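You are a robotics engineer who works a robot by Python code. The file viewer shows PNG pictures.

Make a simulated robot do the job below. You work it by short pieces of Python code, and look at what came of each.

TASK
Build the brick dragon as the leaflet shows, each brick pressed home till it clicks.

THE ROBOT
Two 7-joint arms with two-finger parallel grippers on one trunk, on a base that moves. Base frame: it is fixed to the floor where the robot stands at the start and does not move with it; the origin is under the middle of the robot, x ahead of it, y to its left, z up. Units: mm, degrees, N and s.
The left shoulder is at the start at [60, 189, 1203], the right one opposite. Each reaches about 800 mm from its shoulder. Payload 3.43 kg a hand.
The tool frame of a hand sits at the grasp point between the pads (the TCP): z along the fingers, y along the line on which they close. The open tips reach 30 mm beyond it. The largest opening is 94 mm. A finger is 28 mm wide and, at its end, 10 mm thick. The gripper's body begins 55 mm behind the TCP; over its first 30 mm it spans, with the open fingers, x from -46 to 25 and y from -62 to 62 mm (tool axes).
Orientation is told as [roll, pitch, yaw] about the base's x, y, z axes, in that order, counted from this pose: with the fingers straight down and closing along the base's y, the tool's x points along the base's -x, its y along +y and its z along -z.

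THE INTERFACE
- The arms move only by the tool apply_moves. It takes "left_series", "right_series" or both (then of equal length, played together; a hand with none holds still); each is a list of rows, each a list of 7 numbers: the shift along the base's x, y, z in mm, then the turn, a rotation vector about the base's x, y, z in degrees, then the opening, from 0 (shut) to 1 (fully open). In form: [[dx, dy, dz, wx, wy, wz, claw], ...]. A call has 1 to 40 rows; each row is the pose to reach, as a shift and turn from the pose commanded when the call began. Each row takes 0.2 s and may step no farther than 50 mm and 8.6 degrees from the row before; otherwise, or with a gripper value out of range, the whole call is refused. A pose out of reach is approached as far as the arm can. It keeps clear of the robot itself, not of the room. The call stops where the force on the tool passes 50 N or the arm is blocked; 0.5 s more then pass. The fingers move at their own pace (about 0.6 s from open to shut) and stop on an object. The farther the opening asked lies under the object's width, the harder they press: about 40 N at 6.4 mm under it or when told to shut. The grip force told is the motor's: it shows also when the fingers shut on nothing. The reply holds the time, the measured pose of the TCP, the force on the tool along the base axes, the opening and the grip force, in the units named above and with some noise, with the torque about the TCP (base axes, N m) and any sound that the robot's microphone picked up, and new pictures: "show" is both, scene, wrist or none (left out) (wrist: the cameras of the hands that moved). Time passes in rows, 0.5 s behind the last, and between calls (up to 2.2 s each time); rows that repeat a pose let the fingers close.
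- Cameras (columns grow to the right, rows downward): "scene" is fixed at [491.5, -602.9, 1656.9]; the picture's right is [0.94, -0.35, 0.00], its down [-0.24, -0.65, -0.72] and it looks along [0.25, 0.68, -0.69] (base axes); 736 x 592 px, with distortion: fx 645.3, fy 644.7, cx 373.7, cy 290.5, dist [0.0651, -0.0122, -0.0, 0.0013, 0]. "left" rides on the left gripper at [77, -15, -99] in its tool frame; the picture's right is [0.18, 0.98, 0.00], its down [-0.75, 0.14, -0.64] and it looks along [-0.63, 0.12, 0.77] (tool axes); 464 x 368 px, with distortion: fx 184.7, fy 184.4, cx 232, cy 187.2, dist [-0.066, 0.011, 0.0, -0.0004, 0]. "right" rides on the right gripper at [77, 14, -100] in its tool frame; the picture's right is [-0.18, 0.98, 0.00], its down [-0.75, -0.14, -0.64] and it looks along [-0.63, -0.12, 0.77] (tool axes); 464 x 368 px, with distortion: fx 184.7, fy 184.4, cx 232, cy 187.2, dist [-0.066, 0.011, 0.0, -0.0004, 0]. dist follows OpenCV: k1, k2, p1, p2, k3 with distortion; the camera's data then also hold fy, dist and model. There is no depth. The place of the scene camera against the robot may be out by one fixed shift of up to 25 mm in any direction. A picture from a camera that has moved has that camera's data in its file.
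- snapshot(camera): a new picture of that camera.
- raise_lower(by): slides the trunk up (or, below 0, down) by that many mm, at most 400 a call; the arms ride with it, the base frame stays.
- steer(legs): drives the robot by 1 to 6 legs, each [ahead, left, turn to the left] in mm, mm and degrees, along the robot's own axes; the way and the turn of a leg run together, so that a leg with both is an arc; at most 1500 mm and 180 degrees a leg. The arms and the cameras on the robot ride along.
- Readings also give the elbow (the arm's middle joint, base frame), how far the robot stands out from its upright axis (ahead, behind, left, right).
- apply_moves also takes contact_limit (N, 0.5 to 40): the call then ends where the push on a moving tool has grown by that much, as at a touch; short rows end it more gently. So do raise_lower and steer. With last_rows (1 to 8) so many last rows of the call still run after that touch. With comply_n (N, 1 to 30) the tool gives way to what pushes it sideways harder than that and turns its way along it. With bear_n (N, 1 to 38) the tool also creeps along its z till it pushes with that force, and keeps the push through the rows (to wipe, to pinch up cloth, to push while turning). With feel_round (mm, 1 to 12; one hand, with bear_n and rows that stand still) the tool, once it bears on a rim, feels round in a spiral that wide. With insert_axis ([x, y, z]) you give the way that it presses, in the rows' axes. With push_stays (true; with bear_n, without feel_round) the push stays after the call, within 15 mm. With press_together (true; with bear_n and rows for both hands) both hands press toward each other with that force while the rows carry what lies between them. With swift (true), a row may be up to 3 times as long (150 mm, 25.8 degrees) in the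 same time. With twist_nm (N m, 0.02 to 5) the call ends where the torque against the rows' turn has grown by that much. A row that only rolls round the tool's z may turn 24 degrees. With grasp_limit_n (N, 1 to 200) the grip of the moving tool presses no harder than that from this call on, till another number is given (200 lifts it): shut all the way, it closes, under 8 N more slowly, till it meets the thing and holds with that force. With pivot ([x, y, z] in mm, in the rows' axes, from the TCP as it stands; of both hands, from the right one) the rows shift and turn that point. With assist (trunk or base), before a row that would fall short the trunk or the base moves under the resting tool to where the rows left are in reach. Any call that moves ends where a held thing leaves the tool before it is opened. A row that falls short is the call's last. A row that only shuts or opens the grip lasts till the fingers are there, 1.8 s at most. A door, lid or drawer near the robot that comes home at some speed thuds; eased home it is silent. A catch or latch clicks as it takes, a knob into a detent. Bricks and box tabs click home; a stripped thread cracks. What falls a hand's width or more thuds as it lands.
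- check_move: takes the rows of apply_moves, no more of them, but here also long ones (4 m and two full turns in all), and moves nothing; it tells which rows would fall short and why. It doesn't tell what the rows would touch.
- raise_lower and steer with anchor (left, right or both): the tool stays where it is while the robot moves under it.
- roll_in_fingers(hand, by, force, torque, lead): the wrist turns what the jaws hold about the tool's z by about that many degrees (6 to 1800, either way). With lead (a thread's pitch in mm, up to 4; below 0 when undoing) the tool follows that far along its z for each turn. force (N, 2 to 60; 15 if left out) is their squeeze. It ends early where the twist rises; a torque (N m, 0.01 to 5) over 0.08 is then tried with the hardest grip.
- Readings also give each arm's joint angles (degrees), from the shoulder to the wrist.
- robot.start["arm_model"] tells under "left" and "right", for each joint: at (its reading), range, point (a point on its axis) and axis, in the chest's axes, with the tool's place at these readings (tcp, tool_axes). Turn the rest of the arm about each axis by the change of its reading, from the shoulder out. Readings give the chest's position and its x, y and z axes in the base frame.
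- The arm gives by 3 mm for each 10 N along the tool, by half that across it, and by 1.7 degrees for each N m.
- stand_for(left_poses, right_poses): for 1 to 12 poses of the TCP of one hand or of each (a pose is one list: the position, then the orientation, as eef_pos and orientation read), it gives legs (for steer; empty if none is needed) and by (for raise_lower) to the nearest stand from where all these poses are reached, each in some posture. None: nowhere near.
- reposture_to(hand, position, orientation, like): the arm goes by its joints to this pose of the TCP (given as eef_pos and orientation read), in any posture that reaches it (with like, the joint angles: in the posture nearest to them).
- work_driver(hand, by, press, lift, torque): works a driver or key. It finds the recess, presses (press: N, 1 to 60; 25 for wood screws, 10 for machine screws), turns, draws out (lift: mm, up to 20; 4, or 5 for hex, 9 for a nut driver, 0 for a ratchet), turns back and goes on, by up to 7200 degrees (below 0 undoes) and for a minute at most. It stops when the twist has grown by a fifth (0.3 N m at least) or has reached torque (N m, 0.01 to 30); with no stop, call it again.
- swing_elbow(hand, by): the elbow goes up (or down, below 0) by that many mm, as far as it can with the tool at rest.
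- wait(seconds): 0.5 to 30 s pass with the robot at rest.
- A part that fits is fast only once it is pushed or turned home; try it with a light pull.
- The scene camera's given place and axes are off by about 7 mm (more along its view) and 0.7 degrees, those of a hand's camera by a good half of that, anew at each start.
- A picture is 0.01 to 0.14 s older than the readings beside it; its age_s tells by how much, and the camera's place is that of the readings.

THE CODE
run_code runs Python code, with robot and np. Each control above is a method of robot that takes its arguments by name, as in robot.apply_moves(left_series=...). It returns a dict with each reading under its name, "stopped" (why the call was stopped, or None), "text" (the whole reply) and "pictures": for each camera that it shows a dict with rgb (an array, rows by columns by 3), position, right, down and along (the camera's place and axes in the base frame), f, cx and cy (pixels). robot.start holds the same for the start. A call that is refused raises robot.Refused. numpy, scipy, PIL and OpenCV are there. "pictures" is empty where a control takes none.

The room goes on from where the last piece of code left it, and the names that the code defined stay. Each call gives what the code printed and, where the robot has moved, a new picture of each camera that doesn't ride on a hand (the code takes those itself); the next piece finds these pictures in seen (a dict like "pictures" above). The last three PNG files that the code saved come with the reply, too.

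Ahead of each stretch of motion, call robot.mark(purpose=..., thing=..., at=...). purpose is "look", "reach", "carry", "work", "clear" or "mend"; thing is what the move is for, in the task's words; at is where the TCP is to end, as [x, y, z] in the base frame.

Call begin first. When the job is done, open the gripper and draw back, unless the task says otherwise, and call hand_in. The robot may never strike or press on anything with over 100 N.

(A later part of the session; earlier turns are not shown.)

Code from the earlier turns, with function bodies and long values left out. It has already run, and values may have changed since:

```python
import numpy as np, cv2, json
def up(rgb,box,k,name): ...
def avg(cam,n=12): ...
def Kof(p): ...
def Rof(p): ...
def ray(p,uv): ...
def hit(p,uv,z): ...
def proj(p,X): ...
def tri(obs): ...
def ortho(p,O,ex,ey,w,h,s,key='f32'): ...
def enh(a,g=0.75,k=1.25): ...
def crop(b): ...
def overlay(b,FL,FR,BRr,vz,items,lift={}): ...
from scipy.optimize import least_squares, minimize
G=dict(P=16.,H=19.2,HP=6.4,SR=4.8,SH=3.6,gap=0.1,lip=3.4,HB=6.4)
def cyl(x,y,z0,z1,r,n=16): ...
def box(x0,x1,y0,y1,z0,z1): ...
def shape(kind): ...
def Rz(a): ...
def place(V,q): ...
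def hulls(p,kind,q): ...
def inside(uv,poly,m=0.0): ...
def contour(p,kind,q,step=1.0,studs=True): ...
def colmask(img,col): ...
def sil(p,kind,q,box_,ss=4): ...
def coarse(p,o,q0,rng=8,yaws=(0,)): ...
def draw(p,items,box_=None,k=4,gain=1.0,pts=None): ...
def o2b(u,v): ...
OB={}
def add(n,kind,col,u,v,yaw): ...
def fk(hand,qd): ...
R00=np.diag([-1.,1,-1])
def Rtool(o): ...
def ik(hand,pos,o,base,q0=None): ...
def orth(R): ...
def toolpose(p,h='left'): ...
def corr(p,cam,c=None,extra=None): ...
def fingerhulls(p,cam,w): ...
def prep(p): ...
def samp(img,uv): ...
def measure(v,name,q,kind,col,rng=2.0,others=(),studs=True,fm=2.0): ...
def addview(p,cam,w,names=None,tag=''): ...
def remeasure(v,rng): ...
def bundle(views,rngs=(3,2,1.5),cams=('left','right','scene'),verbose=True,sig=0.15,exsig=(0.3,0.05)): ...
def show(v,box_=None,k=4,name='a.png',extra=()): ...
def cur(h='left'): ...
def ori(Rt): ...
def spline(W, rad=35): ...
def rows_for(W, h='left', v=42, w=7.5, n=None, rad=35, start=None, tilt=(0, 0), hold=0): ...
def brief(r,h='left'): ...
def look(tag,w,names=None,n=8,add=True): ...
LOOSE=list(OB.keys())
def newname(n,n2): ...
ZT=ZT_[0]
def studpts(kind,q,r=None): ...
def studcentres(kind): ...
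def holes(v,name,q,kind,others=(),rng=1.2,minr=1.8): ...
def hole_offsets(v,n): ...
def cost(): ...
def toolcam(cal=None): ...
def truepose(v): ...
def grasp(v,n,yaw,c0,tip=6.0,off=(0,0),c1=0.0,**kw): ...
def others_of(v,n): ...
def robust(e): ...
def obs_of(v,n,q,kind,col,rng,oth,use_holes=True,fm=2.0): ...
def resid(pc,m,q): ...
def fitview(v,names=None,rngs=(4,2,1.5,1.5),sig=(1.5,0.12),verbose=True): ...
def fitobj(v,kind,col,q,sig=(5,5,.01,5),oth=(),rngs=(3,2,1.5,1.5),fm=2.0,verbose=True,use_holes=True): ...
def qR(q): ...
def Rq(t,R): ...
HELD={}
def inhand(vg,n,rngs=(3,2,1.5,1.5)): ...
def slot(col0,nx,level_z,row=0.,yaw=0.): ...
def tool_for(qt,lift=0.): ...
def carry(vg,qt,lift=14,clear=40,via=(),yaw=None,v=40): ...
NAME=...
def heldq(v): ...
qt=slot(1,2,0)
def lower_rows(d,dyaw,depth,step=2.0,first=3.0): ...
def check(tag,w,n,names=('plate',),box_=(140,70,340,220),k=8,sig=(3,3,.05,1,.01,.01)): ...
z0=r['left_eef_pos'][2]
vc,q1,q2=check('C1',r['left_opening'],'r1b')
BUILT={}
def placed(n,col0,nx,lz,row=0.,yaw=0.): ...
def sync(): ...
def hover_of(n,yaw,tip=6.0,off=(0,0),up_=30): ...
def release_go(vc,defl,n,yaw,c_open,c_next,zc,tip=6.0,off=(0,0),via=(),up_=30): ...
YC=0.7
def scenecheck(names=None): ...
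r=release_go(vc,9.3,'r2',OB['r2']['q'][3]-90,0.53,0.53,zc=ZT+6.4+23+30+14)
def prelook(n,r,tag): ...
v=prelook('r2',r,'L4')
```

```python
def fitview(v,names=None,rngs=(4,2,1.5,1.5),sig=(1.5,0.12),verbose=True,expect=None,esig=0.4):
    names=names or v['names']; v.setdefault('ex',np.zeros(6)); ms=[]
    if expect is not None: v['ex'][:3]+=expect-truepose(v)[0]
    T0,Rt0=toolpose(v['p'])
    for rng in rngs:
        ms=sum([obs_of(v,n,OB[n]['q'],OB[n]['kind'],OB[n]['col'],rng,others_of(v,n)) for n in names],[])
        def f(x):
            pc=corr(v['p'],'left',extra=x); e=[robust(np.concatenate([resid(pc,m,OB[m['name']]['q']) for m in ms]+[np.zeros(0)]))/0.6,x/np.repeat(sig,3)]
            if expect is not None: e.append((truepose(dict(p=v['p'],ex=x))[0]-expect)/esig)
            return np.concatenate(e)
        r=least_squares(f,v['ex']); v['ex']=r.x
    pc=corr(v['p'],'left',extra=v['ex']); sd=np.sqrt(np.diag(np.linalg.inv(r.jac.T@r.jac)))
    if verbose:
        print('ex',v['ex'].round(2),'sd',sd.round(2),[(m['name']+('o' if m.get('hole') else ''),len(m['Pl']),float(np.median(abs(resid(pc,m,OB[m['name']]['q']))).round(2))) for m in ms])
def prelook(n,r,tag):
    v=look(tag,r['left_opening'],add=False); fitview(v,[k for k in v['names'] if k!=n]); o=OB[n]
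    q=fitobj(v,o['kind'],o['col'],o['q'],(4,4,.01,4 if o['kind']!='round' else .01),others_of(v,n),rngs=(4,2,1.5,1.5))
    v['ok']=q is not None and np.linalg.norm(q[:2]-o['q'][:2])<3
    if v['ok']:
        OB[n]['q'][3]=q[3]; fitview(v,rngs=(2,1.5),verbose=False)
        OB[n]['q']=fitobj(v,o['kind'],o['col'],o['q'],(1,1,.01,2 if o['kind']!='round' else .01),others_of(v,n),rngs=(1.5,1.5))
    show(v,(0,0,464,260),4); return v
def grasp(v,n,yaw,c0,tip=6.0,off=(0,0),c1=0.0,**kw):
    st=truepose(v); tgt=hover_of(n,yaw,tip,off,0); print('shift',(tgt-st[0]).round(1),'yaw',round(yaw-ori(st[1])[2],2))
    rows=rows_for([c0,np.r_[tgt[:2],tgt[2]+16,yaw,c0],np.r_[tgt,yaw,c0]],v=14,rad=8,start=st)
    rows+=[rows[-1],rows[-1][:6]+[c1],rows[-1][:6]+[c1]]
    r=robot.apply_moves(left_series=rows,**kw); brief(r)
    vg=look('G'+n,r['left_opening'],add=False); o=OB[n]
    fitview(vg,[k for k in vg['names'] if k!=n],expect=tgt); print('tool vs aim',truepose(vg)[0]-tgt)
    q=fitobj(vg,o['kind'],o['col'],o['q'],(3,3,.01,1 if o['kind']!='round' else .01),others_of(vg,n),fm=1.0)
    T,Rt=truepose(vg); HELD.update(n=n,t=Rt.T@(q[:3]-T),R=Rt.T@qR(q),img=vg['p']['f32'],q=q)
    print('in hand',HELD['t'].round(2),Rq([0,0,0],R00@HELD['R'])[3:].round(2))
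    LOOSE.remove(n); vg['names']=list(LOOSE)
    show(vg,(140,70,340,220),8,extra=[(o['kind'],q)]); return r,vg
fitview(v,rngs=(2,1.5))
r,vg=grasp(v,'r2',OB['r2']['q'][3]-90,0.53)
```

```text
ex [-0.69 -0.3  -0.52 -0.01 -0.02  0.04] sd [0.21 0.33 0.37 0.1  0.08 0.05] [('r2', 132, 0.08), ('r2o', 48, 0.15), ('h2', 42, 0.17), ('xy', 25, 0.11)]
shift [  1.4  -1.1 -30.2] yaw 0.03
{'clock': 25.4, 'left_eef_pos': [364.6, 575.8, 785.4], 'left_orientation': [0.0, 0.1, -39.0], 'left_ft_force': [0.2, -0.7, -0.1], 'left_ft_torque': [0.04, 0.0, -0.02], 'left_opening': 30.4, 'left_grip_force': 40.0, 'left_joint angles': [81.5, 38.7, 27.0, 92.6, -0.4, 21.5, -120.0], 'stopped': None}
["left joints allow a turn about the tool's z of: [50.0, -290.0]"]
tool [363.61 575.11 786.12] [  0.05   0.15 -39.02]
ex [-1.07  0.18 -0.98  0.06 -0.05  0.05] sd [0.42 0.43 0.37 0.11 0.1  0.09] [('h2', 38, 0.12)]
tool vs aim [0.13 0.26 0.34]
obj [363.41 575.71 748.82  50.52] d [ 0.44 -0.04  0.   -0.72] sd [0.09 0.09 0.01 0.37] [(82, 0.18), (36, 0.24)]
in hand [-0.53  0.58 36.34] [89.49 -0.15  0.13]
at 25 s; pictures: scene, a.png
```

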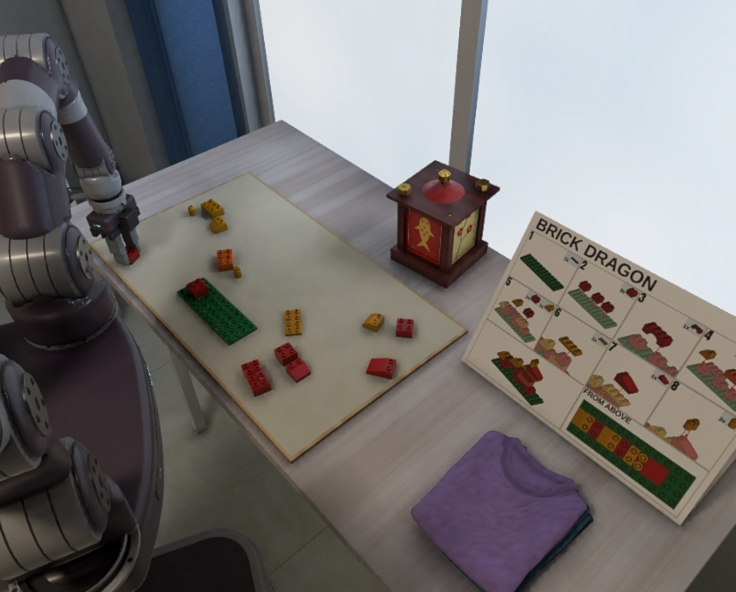

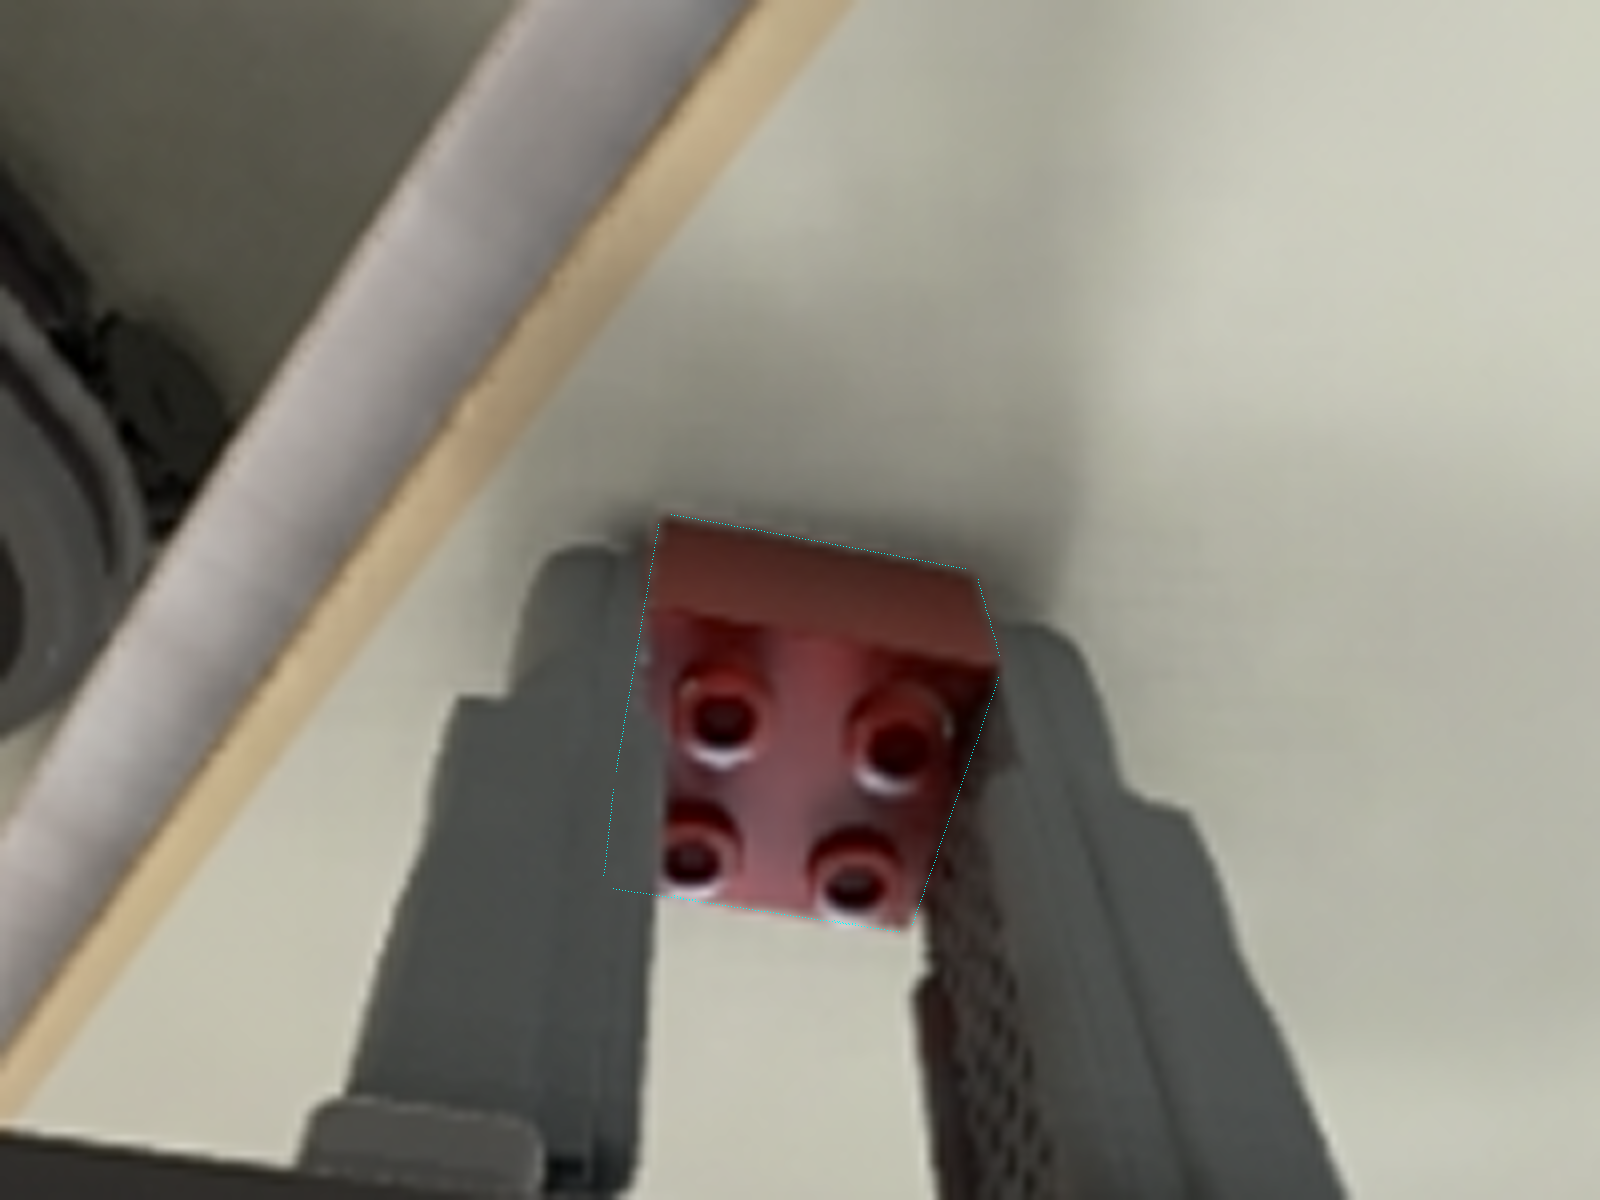

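```python
def structure(): return ['plate']+[n+'P' for n in BUILT]
def hoverlook(r,slotargs,tag='H',box_=(110,30,370,230),k=7):
    n=HELD['n']; o=OB[n]; v=look(tag,r['left_opening'],add=False); v['occ']=[(o['kind'],heldq(v),o['col'])]
    fitview(v,verbose=False); v['occ']=[(o['kind'],heldq(v),o['col'])]; qa=heldq(v)
    fitview(v,structure(),rngs=(3,2,1.5,1.5),sig=(2,0.15)); v['occ']=[(o['kind'],heldq(v),o['col'])]
    q1=heldq(v); q2=fitobj(v,o['kind'],o['col'],q1,(3,3,.05,1 if o['kind']!='round' else .01,.01,.01),fm=1.0); qt=slot(*slotargs)
    print('held(all)',qa,'\nheld(structure)',q1,'\ntarget',qt,'err',qt-q1[:4]); show(v,box_,k,extra=[(o['kind'],q1)]); v['q1']=q1; v['q2']=q2; v['qt']=qt
    return v
def press(v,r0,over=9.5,limit=30,d=None,dyaw=None):
    n=HELD['n']; qt=v['qt']; q=v['q1'].copy()
    if v['q2'] is not None: q[:2]=(q[:2]+v['q2'][:2])/2
    if d is None: d=qt[:2]-q[:2]
    if dyaw is None: dyaw=0 if OB[n]['kind']=='round' else ((qt[3]-q[3]+45)%90-45)
    h=q[2]-qt[2]; print('d',d,'dyaw',round(dyaw,2),'h',round(h,2))
    zs=[h-(h-6)*0.5,6,4,2,0]+list(np.linspace(0,-over,6)[1:])+[-over]
    rows=[[float(d[0]),float(d[1]),float(z-h),0,0,float(dyaw),0] for z in zs]
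    robot.mark(purpose="work",thing="press the "+NAME[n]+" home",at=[float(a) for a in tool_for(qt)[0]])
    r=robot.apply_moves(left_series=rows,contact_limit=limit); brief(r); print('sunk',r0['left_eef_pos'][2]-r['left_eef_pos'][2])
    vc=hoverlook(r,v['slot'],'C',(140,70,340,220),8); vc['defl']=(vc['q1'][2]-qt[2]+over) if r['stopped'] is None else r['left_ft_force'][2]/2.55
    print('deflection',round(vc['defl'],1),'by force',round(r['left_ft_force'][2]/2.55,1)); return r,vc
sl=(5,2,0,0,90)
r=carry(vg,slot(*sl),lift=13,clear=46)
vh=hoverlook(r,sl); vh['slot']=sl
```

```text
{'clock': 27.9, 'left_eef_pos': [511.7, 352.7, 806.2], 'left_orientation': [0.1, -0.2, -67.3], 'left_ft_force': [0.1, 0.5, -0.3], 'left_ft_torque': [-0.03, 0.03, 0.0], 'left_opening': 30.4, 'left_grip_force': 39.9, 'left_joint angles': [39.1, 19.2, 38.4, 117.6, 3.6, 4.9, -109.9], 'stopped': None}
["left joints allow a turn about the tool's z of: [60.0, -360.0]"]
tool [511.16 352.17 805.59] [ -0.09  -0.31 -67.21]
ex [-0.45 -1.22 -0.92  0.08 -0.34  0.07] sd [0.25 0.21 0.12 0.08 0.1  0.04] [('plate', 293, 0.17), ('plateo', 202, 0.33), ('r1bP', 220, 0.2), ('r1bPo', 48, 0.47)]
obj [512.47 350.66 768.5   22.22  -0.51  -0.13] d [ 0.13 -0.08 -0.   -0.12  0.    0.  ] sd [0.14 0.12 0.05 0.56 0.01 0.01] [(37, 0.6), (36, 0.24)]
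held(all) [512.5  350.82 768.4   22.5   -0.43   0.01] 
held(structure) [512.34 350.73 768.5   22.34  -0.51  -0.13] 
target [509.98 353.11 755.21  21.98] err [ -2.36   2.37 -13.28  -0.36]
at 28 s; pictures: scene, a.png
```

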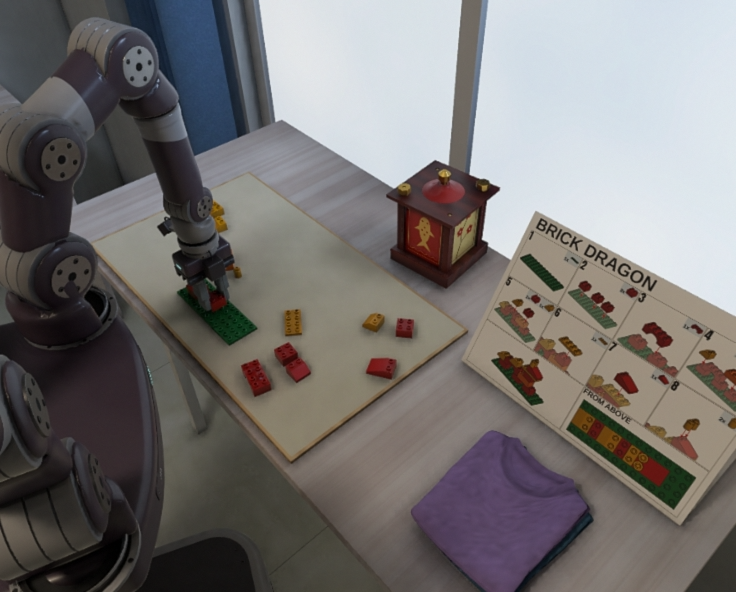

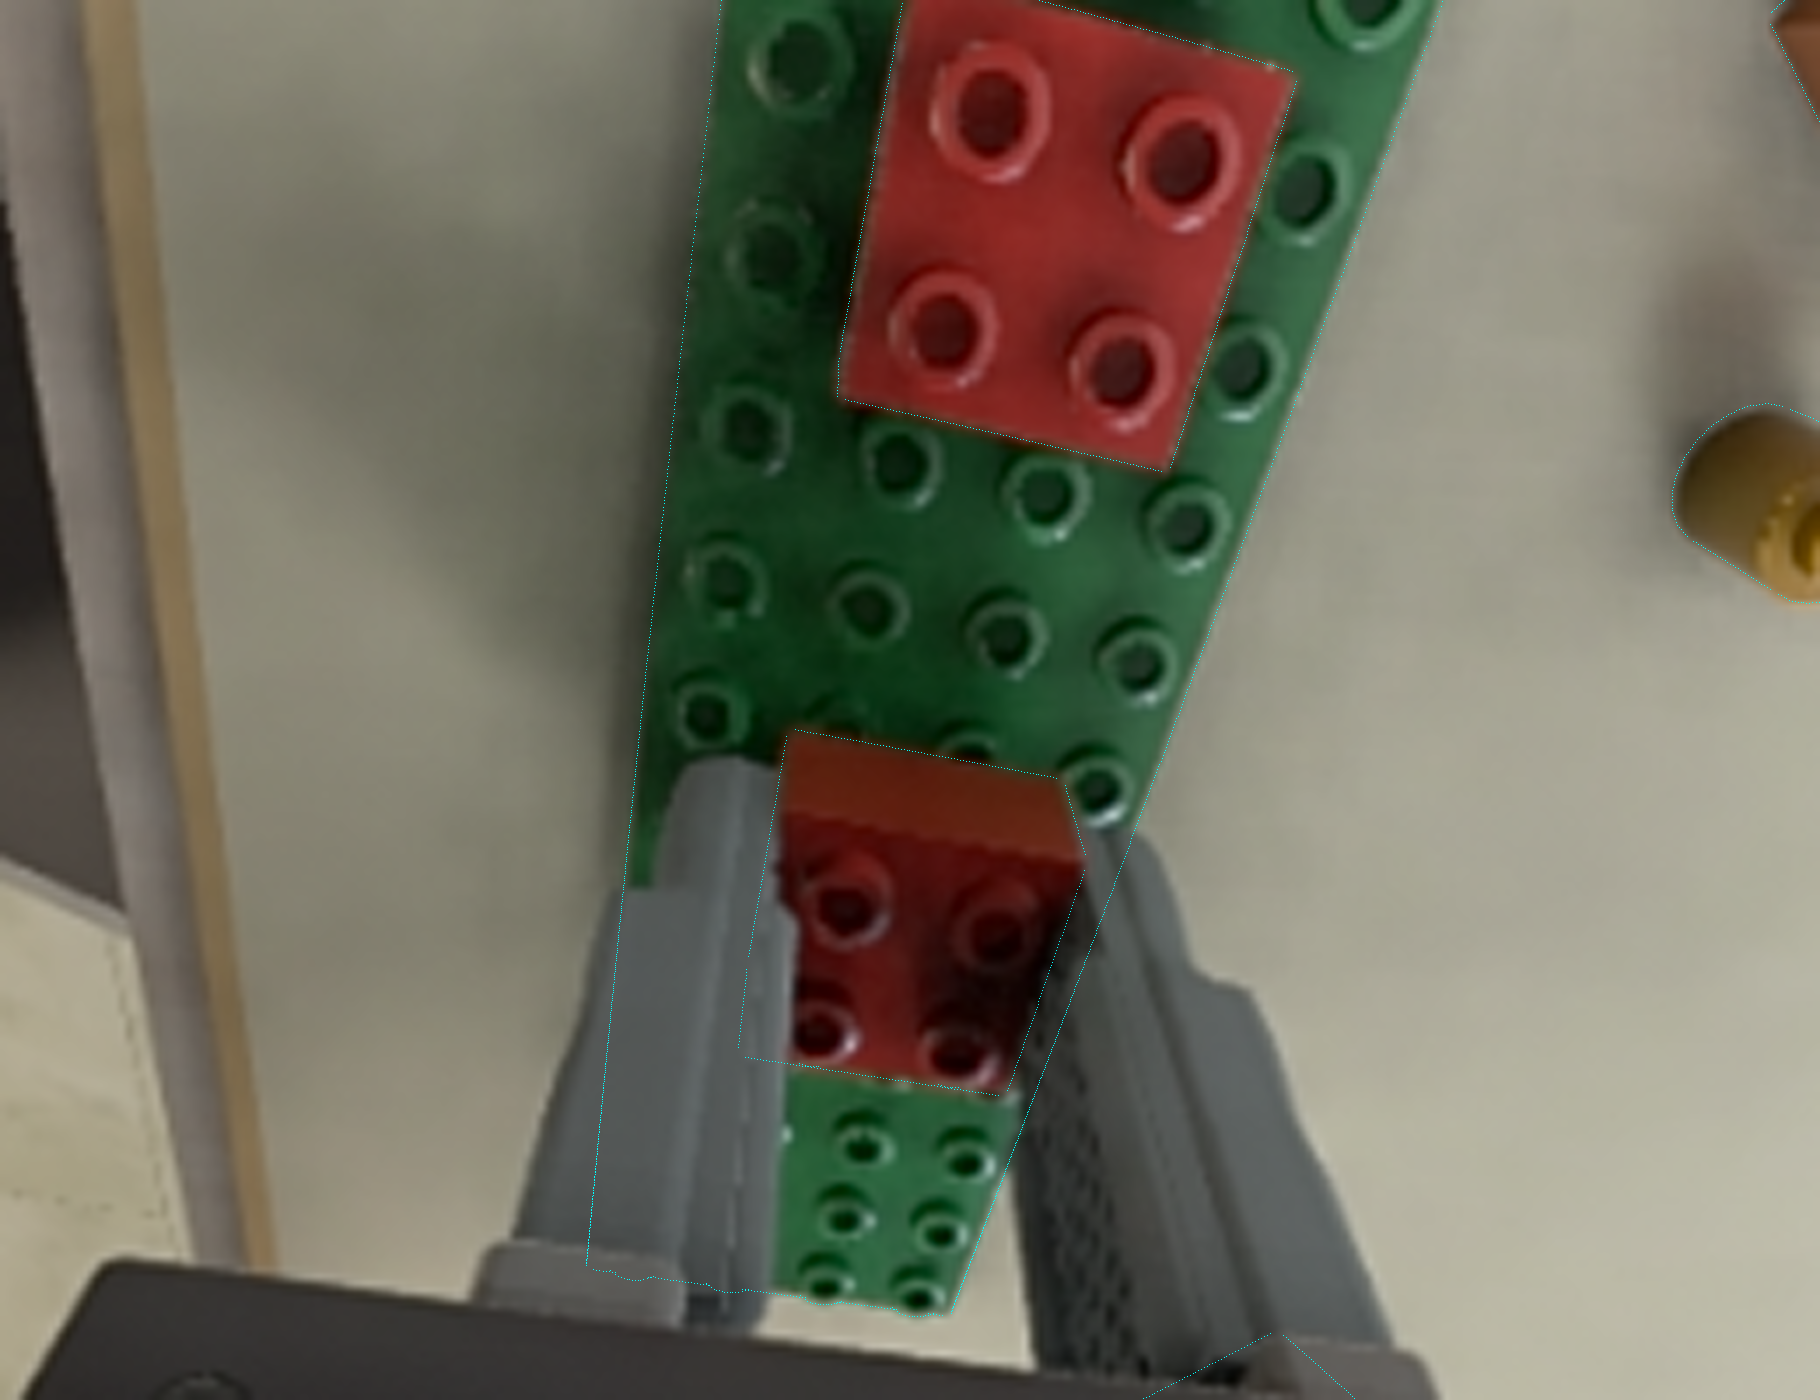

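```python
G['HR']=2.8
vh=hoverlook(r,sl); vh['slot']=sl
def touch(v,r0,limit=5,d=None,dyaw=None):
    n=HELD['n']; qt=v['qt']; q=v['q1'].copy()
    if v['q2'] is not None: q[:2]=(q[:2]+v['q2'][:2])/2
    if d is None: d=qt[:2]-q[:2]
    if dyaw is None: dyaw=0 if OB[n]['kind']=='round' else ((qt[3]-q[3]+45)%90-45)
    h=q[2]-qt[2]; print('d',d,'dyaw',round(dyaw,2),'h',round(h,2))
    zs=[h-(h-6)*0.4,h-(h-6)*0.8,6,4.5,3,1.5,0,-1.5]
    rows=[[float(d[0]),float(d[1]),float(z-h),0,0,float(dyaw),0] for z in zs]
    robot.mark(purpose="work",thing="press the "+NAME[n]+" home",at=[float(a) for a in tool_for(qt)[0]])
    r=robot.apply_moves(left_series=rows,contact_limit=limit); brief(r); print('sunk',r0['left_eef_pos'][2]-r['left_eef_pos'][2])
    vc=hoverlook(r,v['slot'],'C',(140,70,340,220),8); vc['slot']=v['slot']; return r,vc
r,vc=touch(vh,r)
```

```text
tool [511.16 352.17 805.59] [ -0.09  -0.31 -67.21]
ex [-0.49 -1.19 -0.89  0.07 -0.35  0.06] sd [0.24 0.2  0.11 0.08 0.09 0.04] [('plate', 291, 0.17), ('plateo', 212, 0.21), ('r1bP', 220, 0.2), ('r1bPo', 48, 0.17)]
obj [512.45 350.7  768.55  22.24  -0.53  -0.13] d [ 0.12 -0.03 -0.   -0.1   0.    0.  ] sd [0.14 0.12 0.05 0.56 0.01 0.01] [(36, 0.61), (36, 0.24)]
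held(all) [512.5  350.82 768.42  22.5   -0.45   0.  ] 
held(structure) [512.32 350.73 768.56  22.34  -0.53  -0.13] 
target [509.98 353.11 755.21  21.98] err [ -2.35   2.38 -13.34  -0.35]
d [-2.41  2.39] dyaw -0.35 h 13.34
{'clock': 29.6, 'left_eef_pos': [509.1, 355.4, 795.6], 'left_orientation': [-0.1, -0.3, -67.8], 'left_ft_force': [0.0, -0.1, 1.0], 'left_ft_torque': [0.0, 0.0, 0.0], 'left_opening': 30.4, 'left_grip_force': 39.6, 'left_joint angles': [39.9, 20.7, 39.8, 116.1, 4.4, 3.6, -111.9], 'stopped': "stopped in row 6 (left hand): the force on the tool changed by as much as was asked; the commanded pose now lies on the row's line, as far along as the tool got"}
["left joints allow a turn about the tool's z of: [220.0, -360.0]", "stopped in row 6 (left hand): the force on the tool changed by as much as was asked; the commanded pose now lies on the row's line, as far along as the tool got"]
sunk 10.600000000000023
tool [508.65 354.83 795.63] [ -0.1   -0.34 -67.73]
ex [-0.27 -1.04 -1.13  0.15 -0.36  0.12] sd [0.21 0.18 0.1  0.08 0.09 0.04] [('plate', 285, 0.18), ('plateo', 218, 0.25), ('r1bP', 228, 0.18), ('r1bPo', 48, 0.14)]
obj [510.35 353.64 758.25  21.83  -0.48  -0.16] d [ 0.23 -0.11 -0.   -0.05  0.    0.  ] sd [0.14 0.12 0.05 0.55 0.01 0.01] [(35, 0.58), (36, 0.22)]
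held(all) [510.29 353.83 758.19  22.06  -0.44   0.01] 
held(structure) [510.12 353.74 758.26  21.87  -0.48  -0.16] 
target [509.98 353.11 755.21  21.98] err [-0.15 -0.64 -3.04  0.11]
at 30 s; pictures: scene, a.png
```

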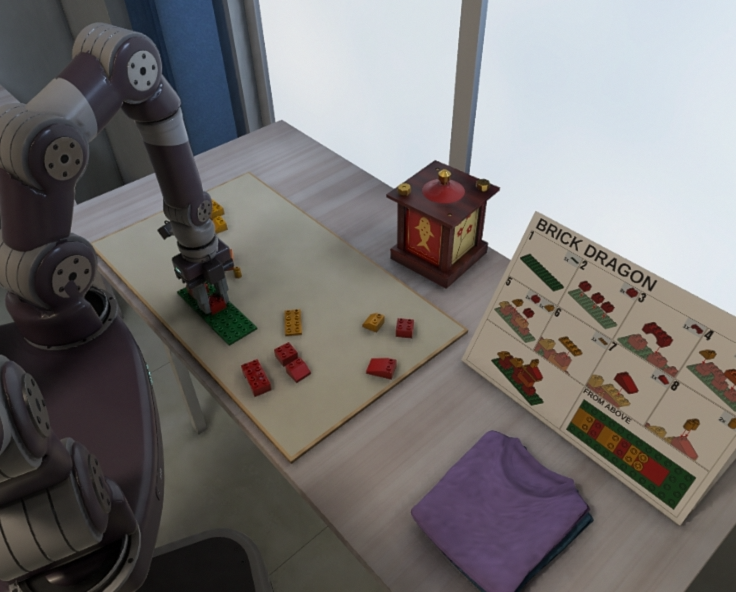

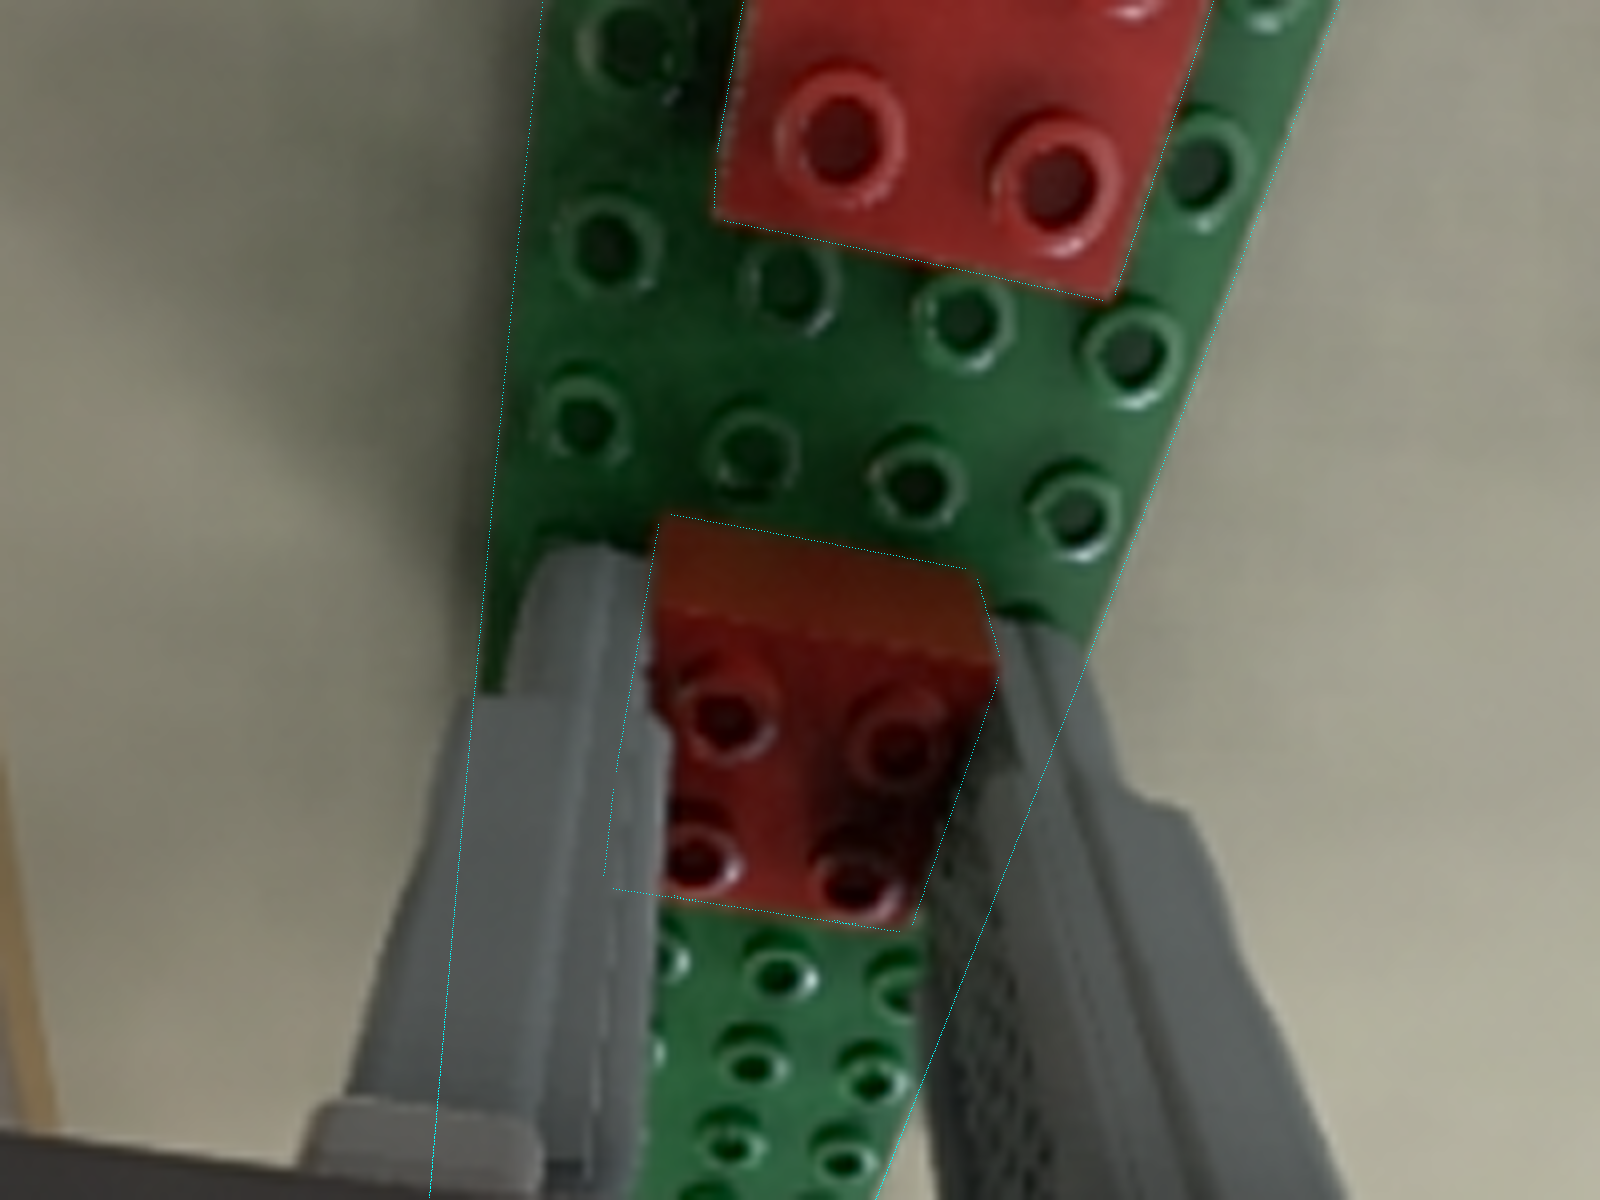

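```python
def push(v,r0,depth=12.0,limit=30,d=(0,0),dyaw=0.):
    rows=[[float(d[0]),float(d[1]),float(-z),0,0,float(dyaw),0] for z in list(np.linspace(0,depth,7)[1:])+[depth]]
    r=robot.apply_moves(left_series=rows,contact_limit=limit); brief(r); print('sunk',r0['left_eef_pos'][2]-r['left_eef_pos'][2])
    vc=hoverlook(r,v['slot'],'C',(140,70,340,220),8); vc['slot']=v['slot']
    vc['defl']=depth-(v['q1'][2]-vc['q1'][2]) if r['stopped'] is None else r['left_ft_force'][2]/2.55
    print('deflection',round(vc['defl'],1),'by force',round(r['left_ft_force'][2]/2.55,1)); return r,vc
r,vc=push(vc,r,d=(-0.2,-0.4))
```

```text
{'clock': 31.6, 'left_eef_pos': [509.1, 357.5, 796.6], 'left_orientation': [0.0, -0.3, -67.8], 'left_ft_force': [1.5, 0.4, 4.3], 'left_ft_torque': [0.04, 0.01, -0.01], 'left_opening': 30.4, 'left_grip_force': 40.1, 'left_joint angles': [40.1, 20.4, 40.3, 115.4, 4.8, 3.9, -112.5], 'stopped': "stopped in row 7 (left hand): the force on the tool changed by as much as was asked; the commanded pose now lies on the row's line, as far along as the tool got"}
["left joints allow a turn about the tool's z of: [60.0, -360.0]", "stopped in row 7 (left hand): the force on the tool changed by as much as was asked; the commanded pose now lies on the row's line, as far along as the tool got"]
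sunk -1.0
tool [510.   356.08 795.81] [  0.05  -0.29 -67.62]
ex [-0.34 -0.53 -1.29  0.12 -0.28  0.05] sd [0.21 0.18 0.1  0.08 0.09 0.04] [('plate', 292, 0.17), ('plateo', 216, 0.25), ('r1bP', 227, 0.16), ('r1bPo', 48, 0.19)]
obj [511.48 355.3  758.25  21.85  -0.44  -0.23] d [ 0.28 -0.15 -0.   -0.07  0.    0.  ] sd [0.13 0.11 0.05 0.52 0.01 0.01] [(37, 0.49), (36, 0.16)]
held(all) [511.35 355.52 758.2   22.09  -0.45  -0.01] 
held(structure) [511.2  355.45 758.25  21.92  -0.44  -0.23] 
target [509.98 353.11 755.21  21.98] err [-1.23 -2.34 -3.04  0.07]
deflection 1.7 by force 1.7
at 32 s; pictures: scene, a.png
```

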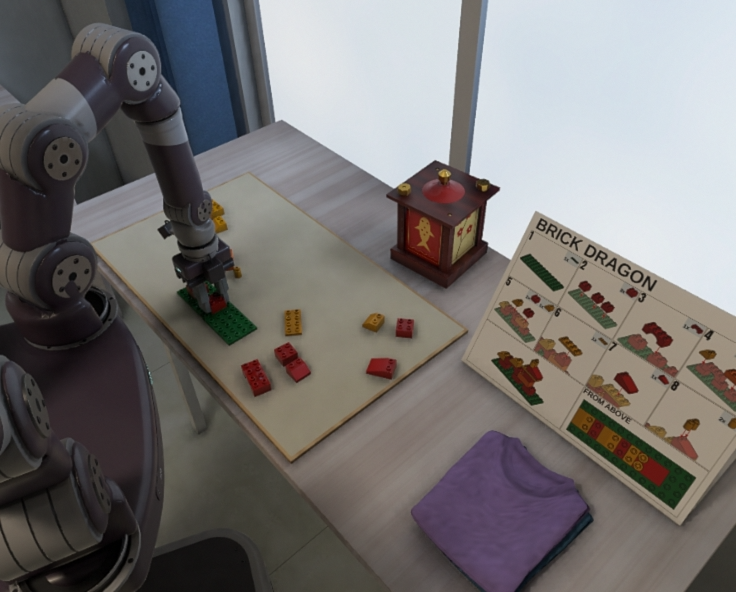

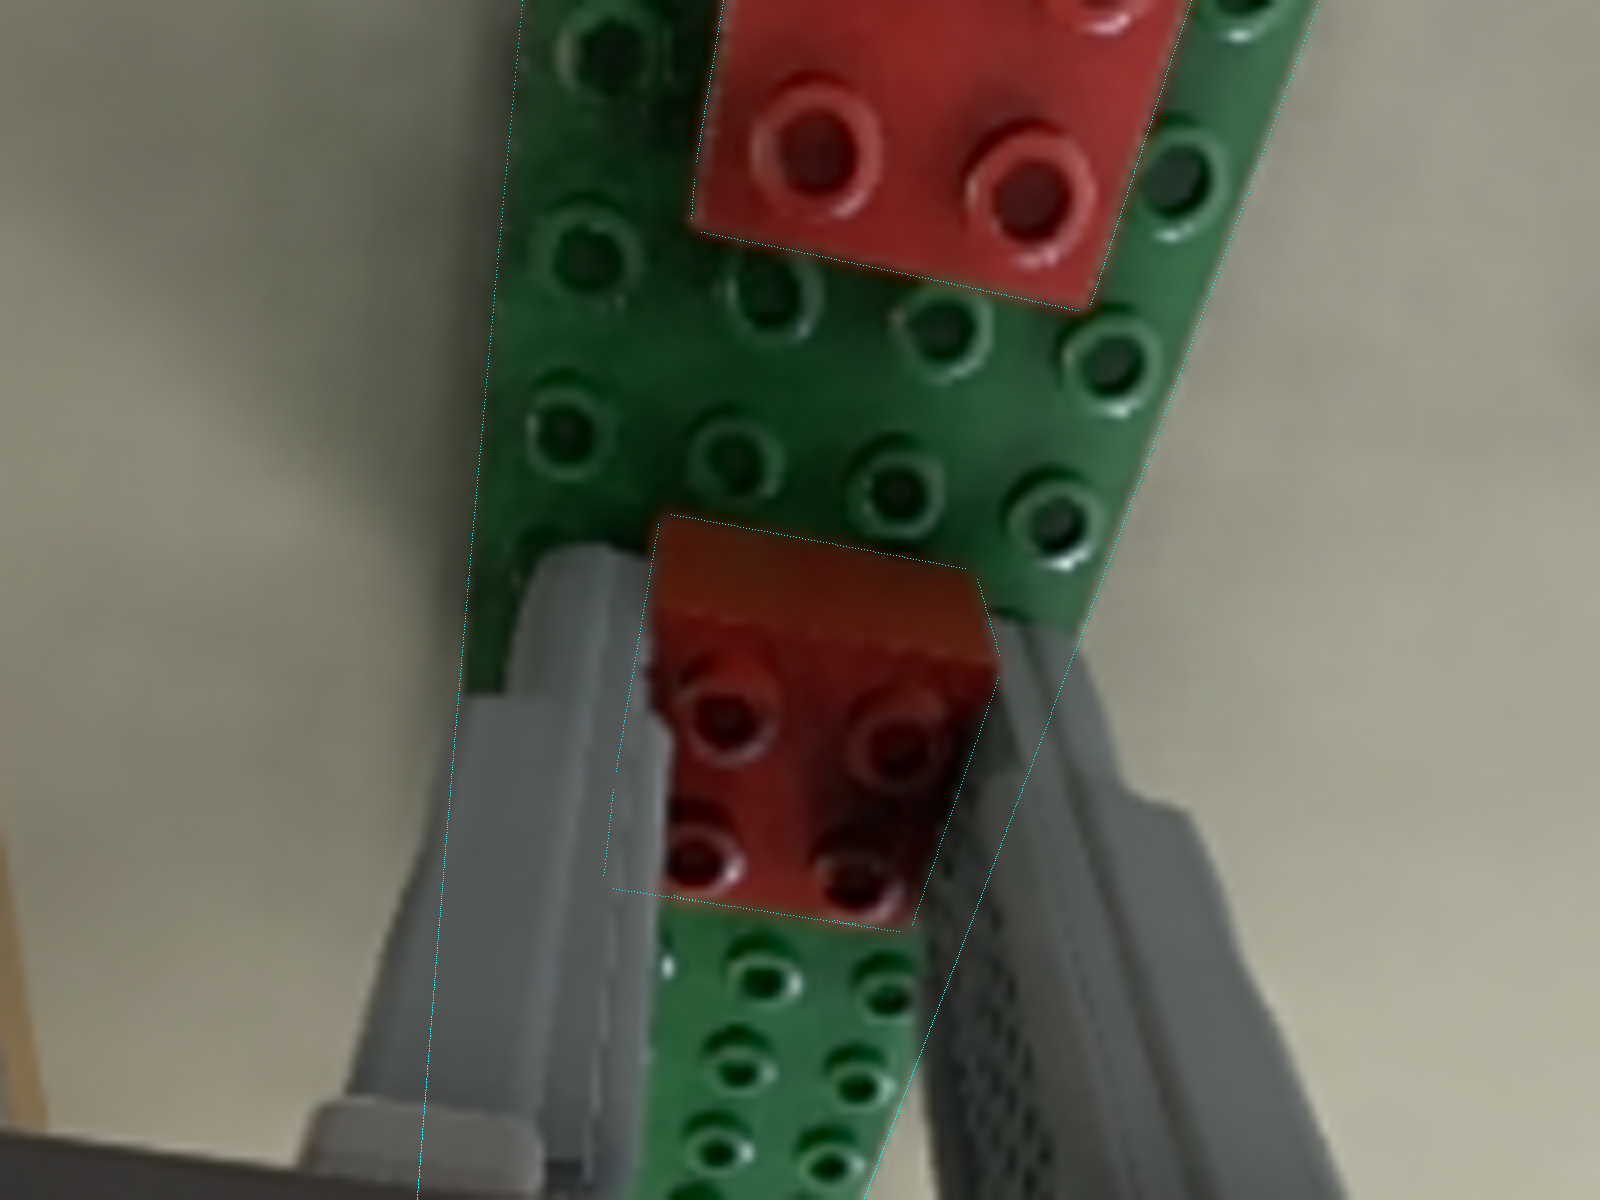

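```python
robot.mark(purpose="mend",thing="red 2x2 brick back over its studs",at=[float(a) for a in tool_for(vc['qt'])[0]])
r=robot.apply_moves(left_series=[[0,0,2.5,0,0,0,0],[-1.1,-2.2,2.5,0,0.35,0,0]]); brief(r)
vh=hoverlook(r,sl,box_=(140,70,340,220),k=6); vh['slot']=sl
```

```text
{'clock': 32.3, 'left_eef_pos': [508.3, 353.4, 796.2], 'left_orientation': [0.0, -0.4, -67.7], 'left_ft_force': [-0.9, 0.5, -0.2], 'left_ft_torque': [-0.01, -0.01, 0.02], 'left_opening': 30.4, 'left_grip_force': 39.8, 'left_joint angles': [39.8, 19.9, 40.6, 115.7, 5.5, 4.0, -112.9], 'stopped': None}
["left joints allow a turn about the tool's z of: [60.0, -360.0]"]
tool [509.78 354.3  797.08] [ -0.04  -0.51 -67.72]
ex [-0.97 -1.58 -1.37  0.22 -0.3   0.13] sd [0.22 0.18 0.1  0.08 0.09 0.04] [('plate', 283, 0.19), ('plateo', 220, 0.24), ('r1bP', 229, 0.17), ('r1bPo', 48, 0.19)]
obj [510.87 352.32 759.34  21.52  -0.56  -0.2 ] d [ 0.38 -0.46  0.   -0.38 -0.   -0.  ] sd [0.14 0.11 0.05 0.52 0.01 0.01] [(35, 0.26), (36, 0.25)]
held(all) [510.69 352.84 759.28  22.09  -0.57   0.02] 
held(structure) [510.49 352.77 759.34  21.89  -0.56  -0.2 ] 
target [509.98 353.11 755.21  21.98] err [-0.51  0.33 -4.12  0.09]
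at 32 s; pictures: scene, a.png
```

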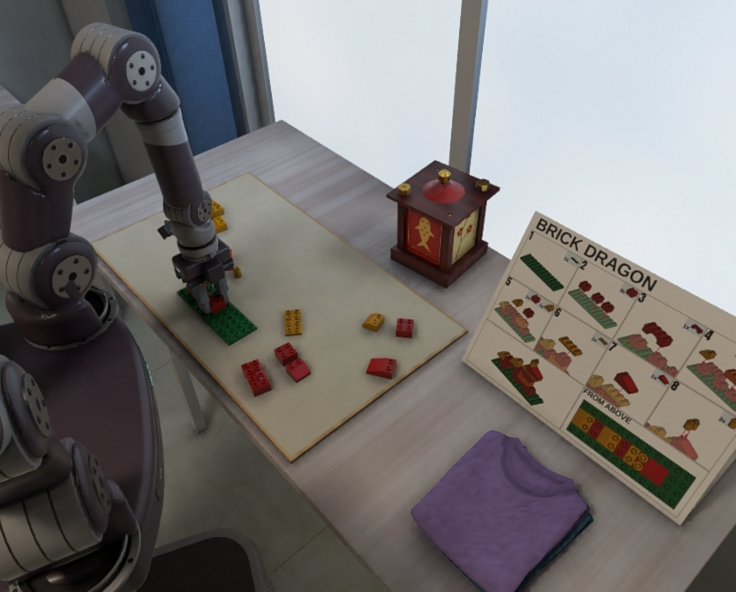

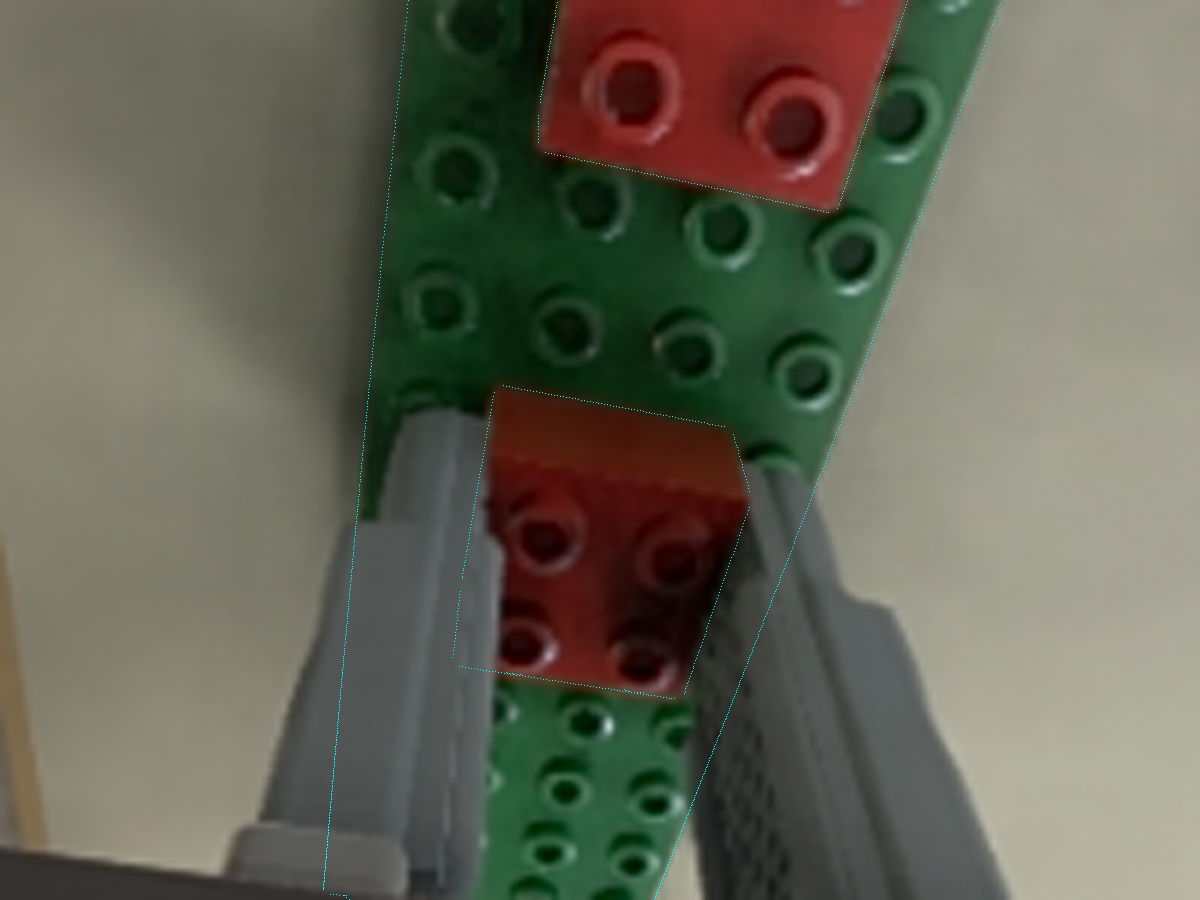

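```python
def feel(v,r0,bear=25,rad=2,d=(0,0),n=3):
    robot.mark(purpose="work",thing="press the "+NAME[HELD['n']]+" home",at=[float(a) for a in tool_for(v['qt'])[0]])
    rows=[[float(d[0]),float(d[1]),0,0,0,0,0]]*n
    r=robot.apply_moves(left_series=rows,bear_n=bear,feel_round=rad); brief(r); print('sunk',r0['left_eef_pos'][2]-r['left_eef_pos'][2])
    vc=hoverlook(r,v['slot'],'C',(140,70,340,220),8); vc['slot']=v['slot']; vc['defl']=max(0.5,r['left_ft_force'][2]/2.55); return r,vc
try:
    r,vc=feel(vh,r,d=(-0.7,0.3))
except robot.Refused as e:
    print('refused',e); r,vc=feel(vh,r)
```

```text
{'clock': 41.1, 'left_eef_pos': [508.1, 355.2, 792.0], 'left_orientation': [0.2, -0.3, -68.2], 'left_ft_force': [-0.8, -0.2, 1.3], 'left_ft_torque': [0.03, -0.02, 0.0], 'left_opening': 30.4, 'left_grip_force': 39.9, 'left_joint angles': [40.1, 20.1, 41.9, 114.9, 5.3, 3.2, -113.5], 'stopped': 'stopped in row 3 (left hand): it sank and bears again, or is held from two sides; the commanded pose is now the measured one'}
["left joints allow a turn about the tool's z of: [60.0, -360.0]", 'the left tool went since the first touch: [-0.6, 0.8, -3.1]', 'heard: click', 'stopped in row 3 (left hand): it sank and bears again, or is held from two sides; the commanded pose is now the measured one']
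sunk 4.2000000000000455
tool [506.6  354.42 791.42] [  0.07  -0.3  -68.25]
ex [ 1.72 -2.05 -0.99  0.16 -0.31  0.37] sd [0.2  0.17 0.1  0.07 0.09 0.04] [('plate', 266, 0.17), ('plateo', 216, 0.25), ('r1bP', 240, 0.16), ('r1bPo', 48, 0.2)]
obj [510.51 352.52 754.14  21.64  -0.41  -0.29] d [ 0.19 -0.07  0.    0.03  0.    0.  ] sd [0.13 0.11 0.05 0.49 0.01 0.01] [(46, 0.58), (36, 0.2)]
held(all) [511.04 352.93 753.63  22.34  -0.28   0.17] 
held(structure) [510.32 352.59 754.14  21.61  -0.41  -0.29] 
target [509.98 353.11 755.21  21.98] err [-0.34  0.52  1.08  0.38]
at 41 s; pictures: scene, a.png
```

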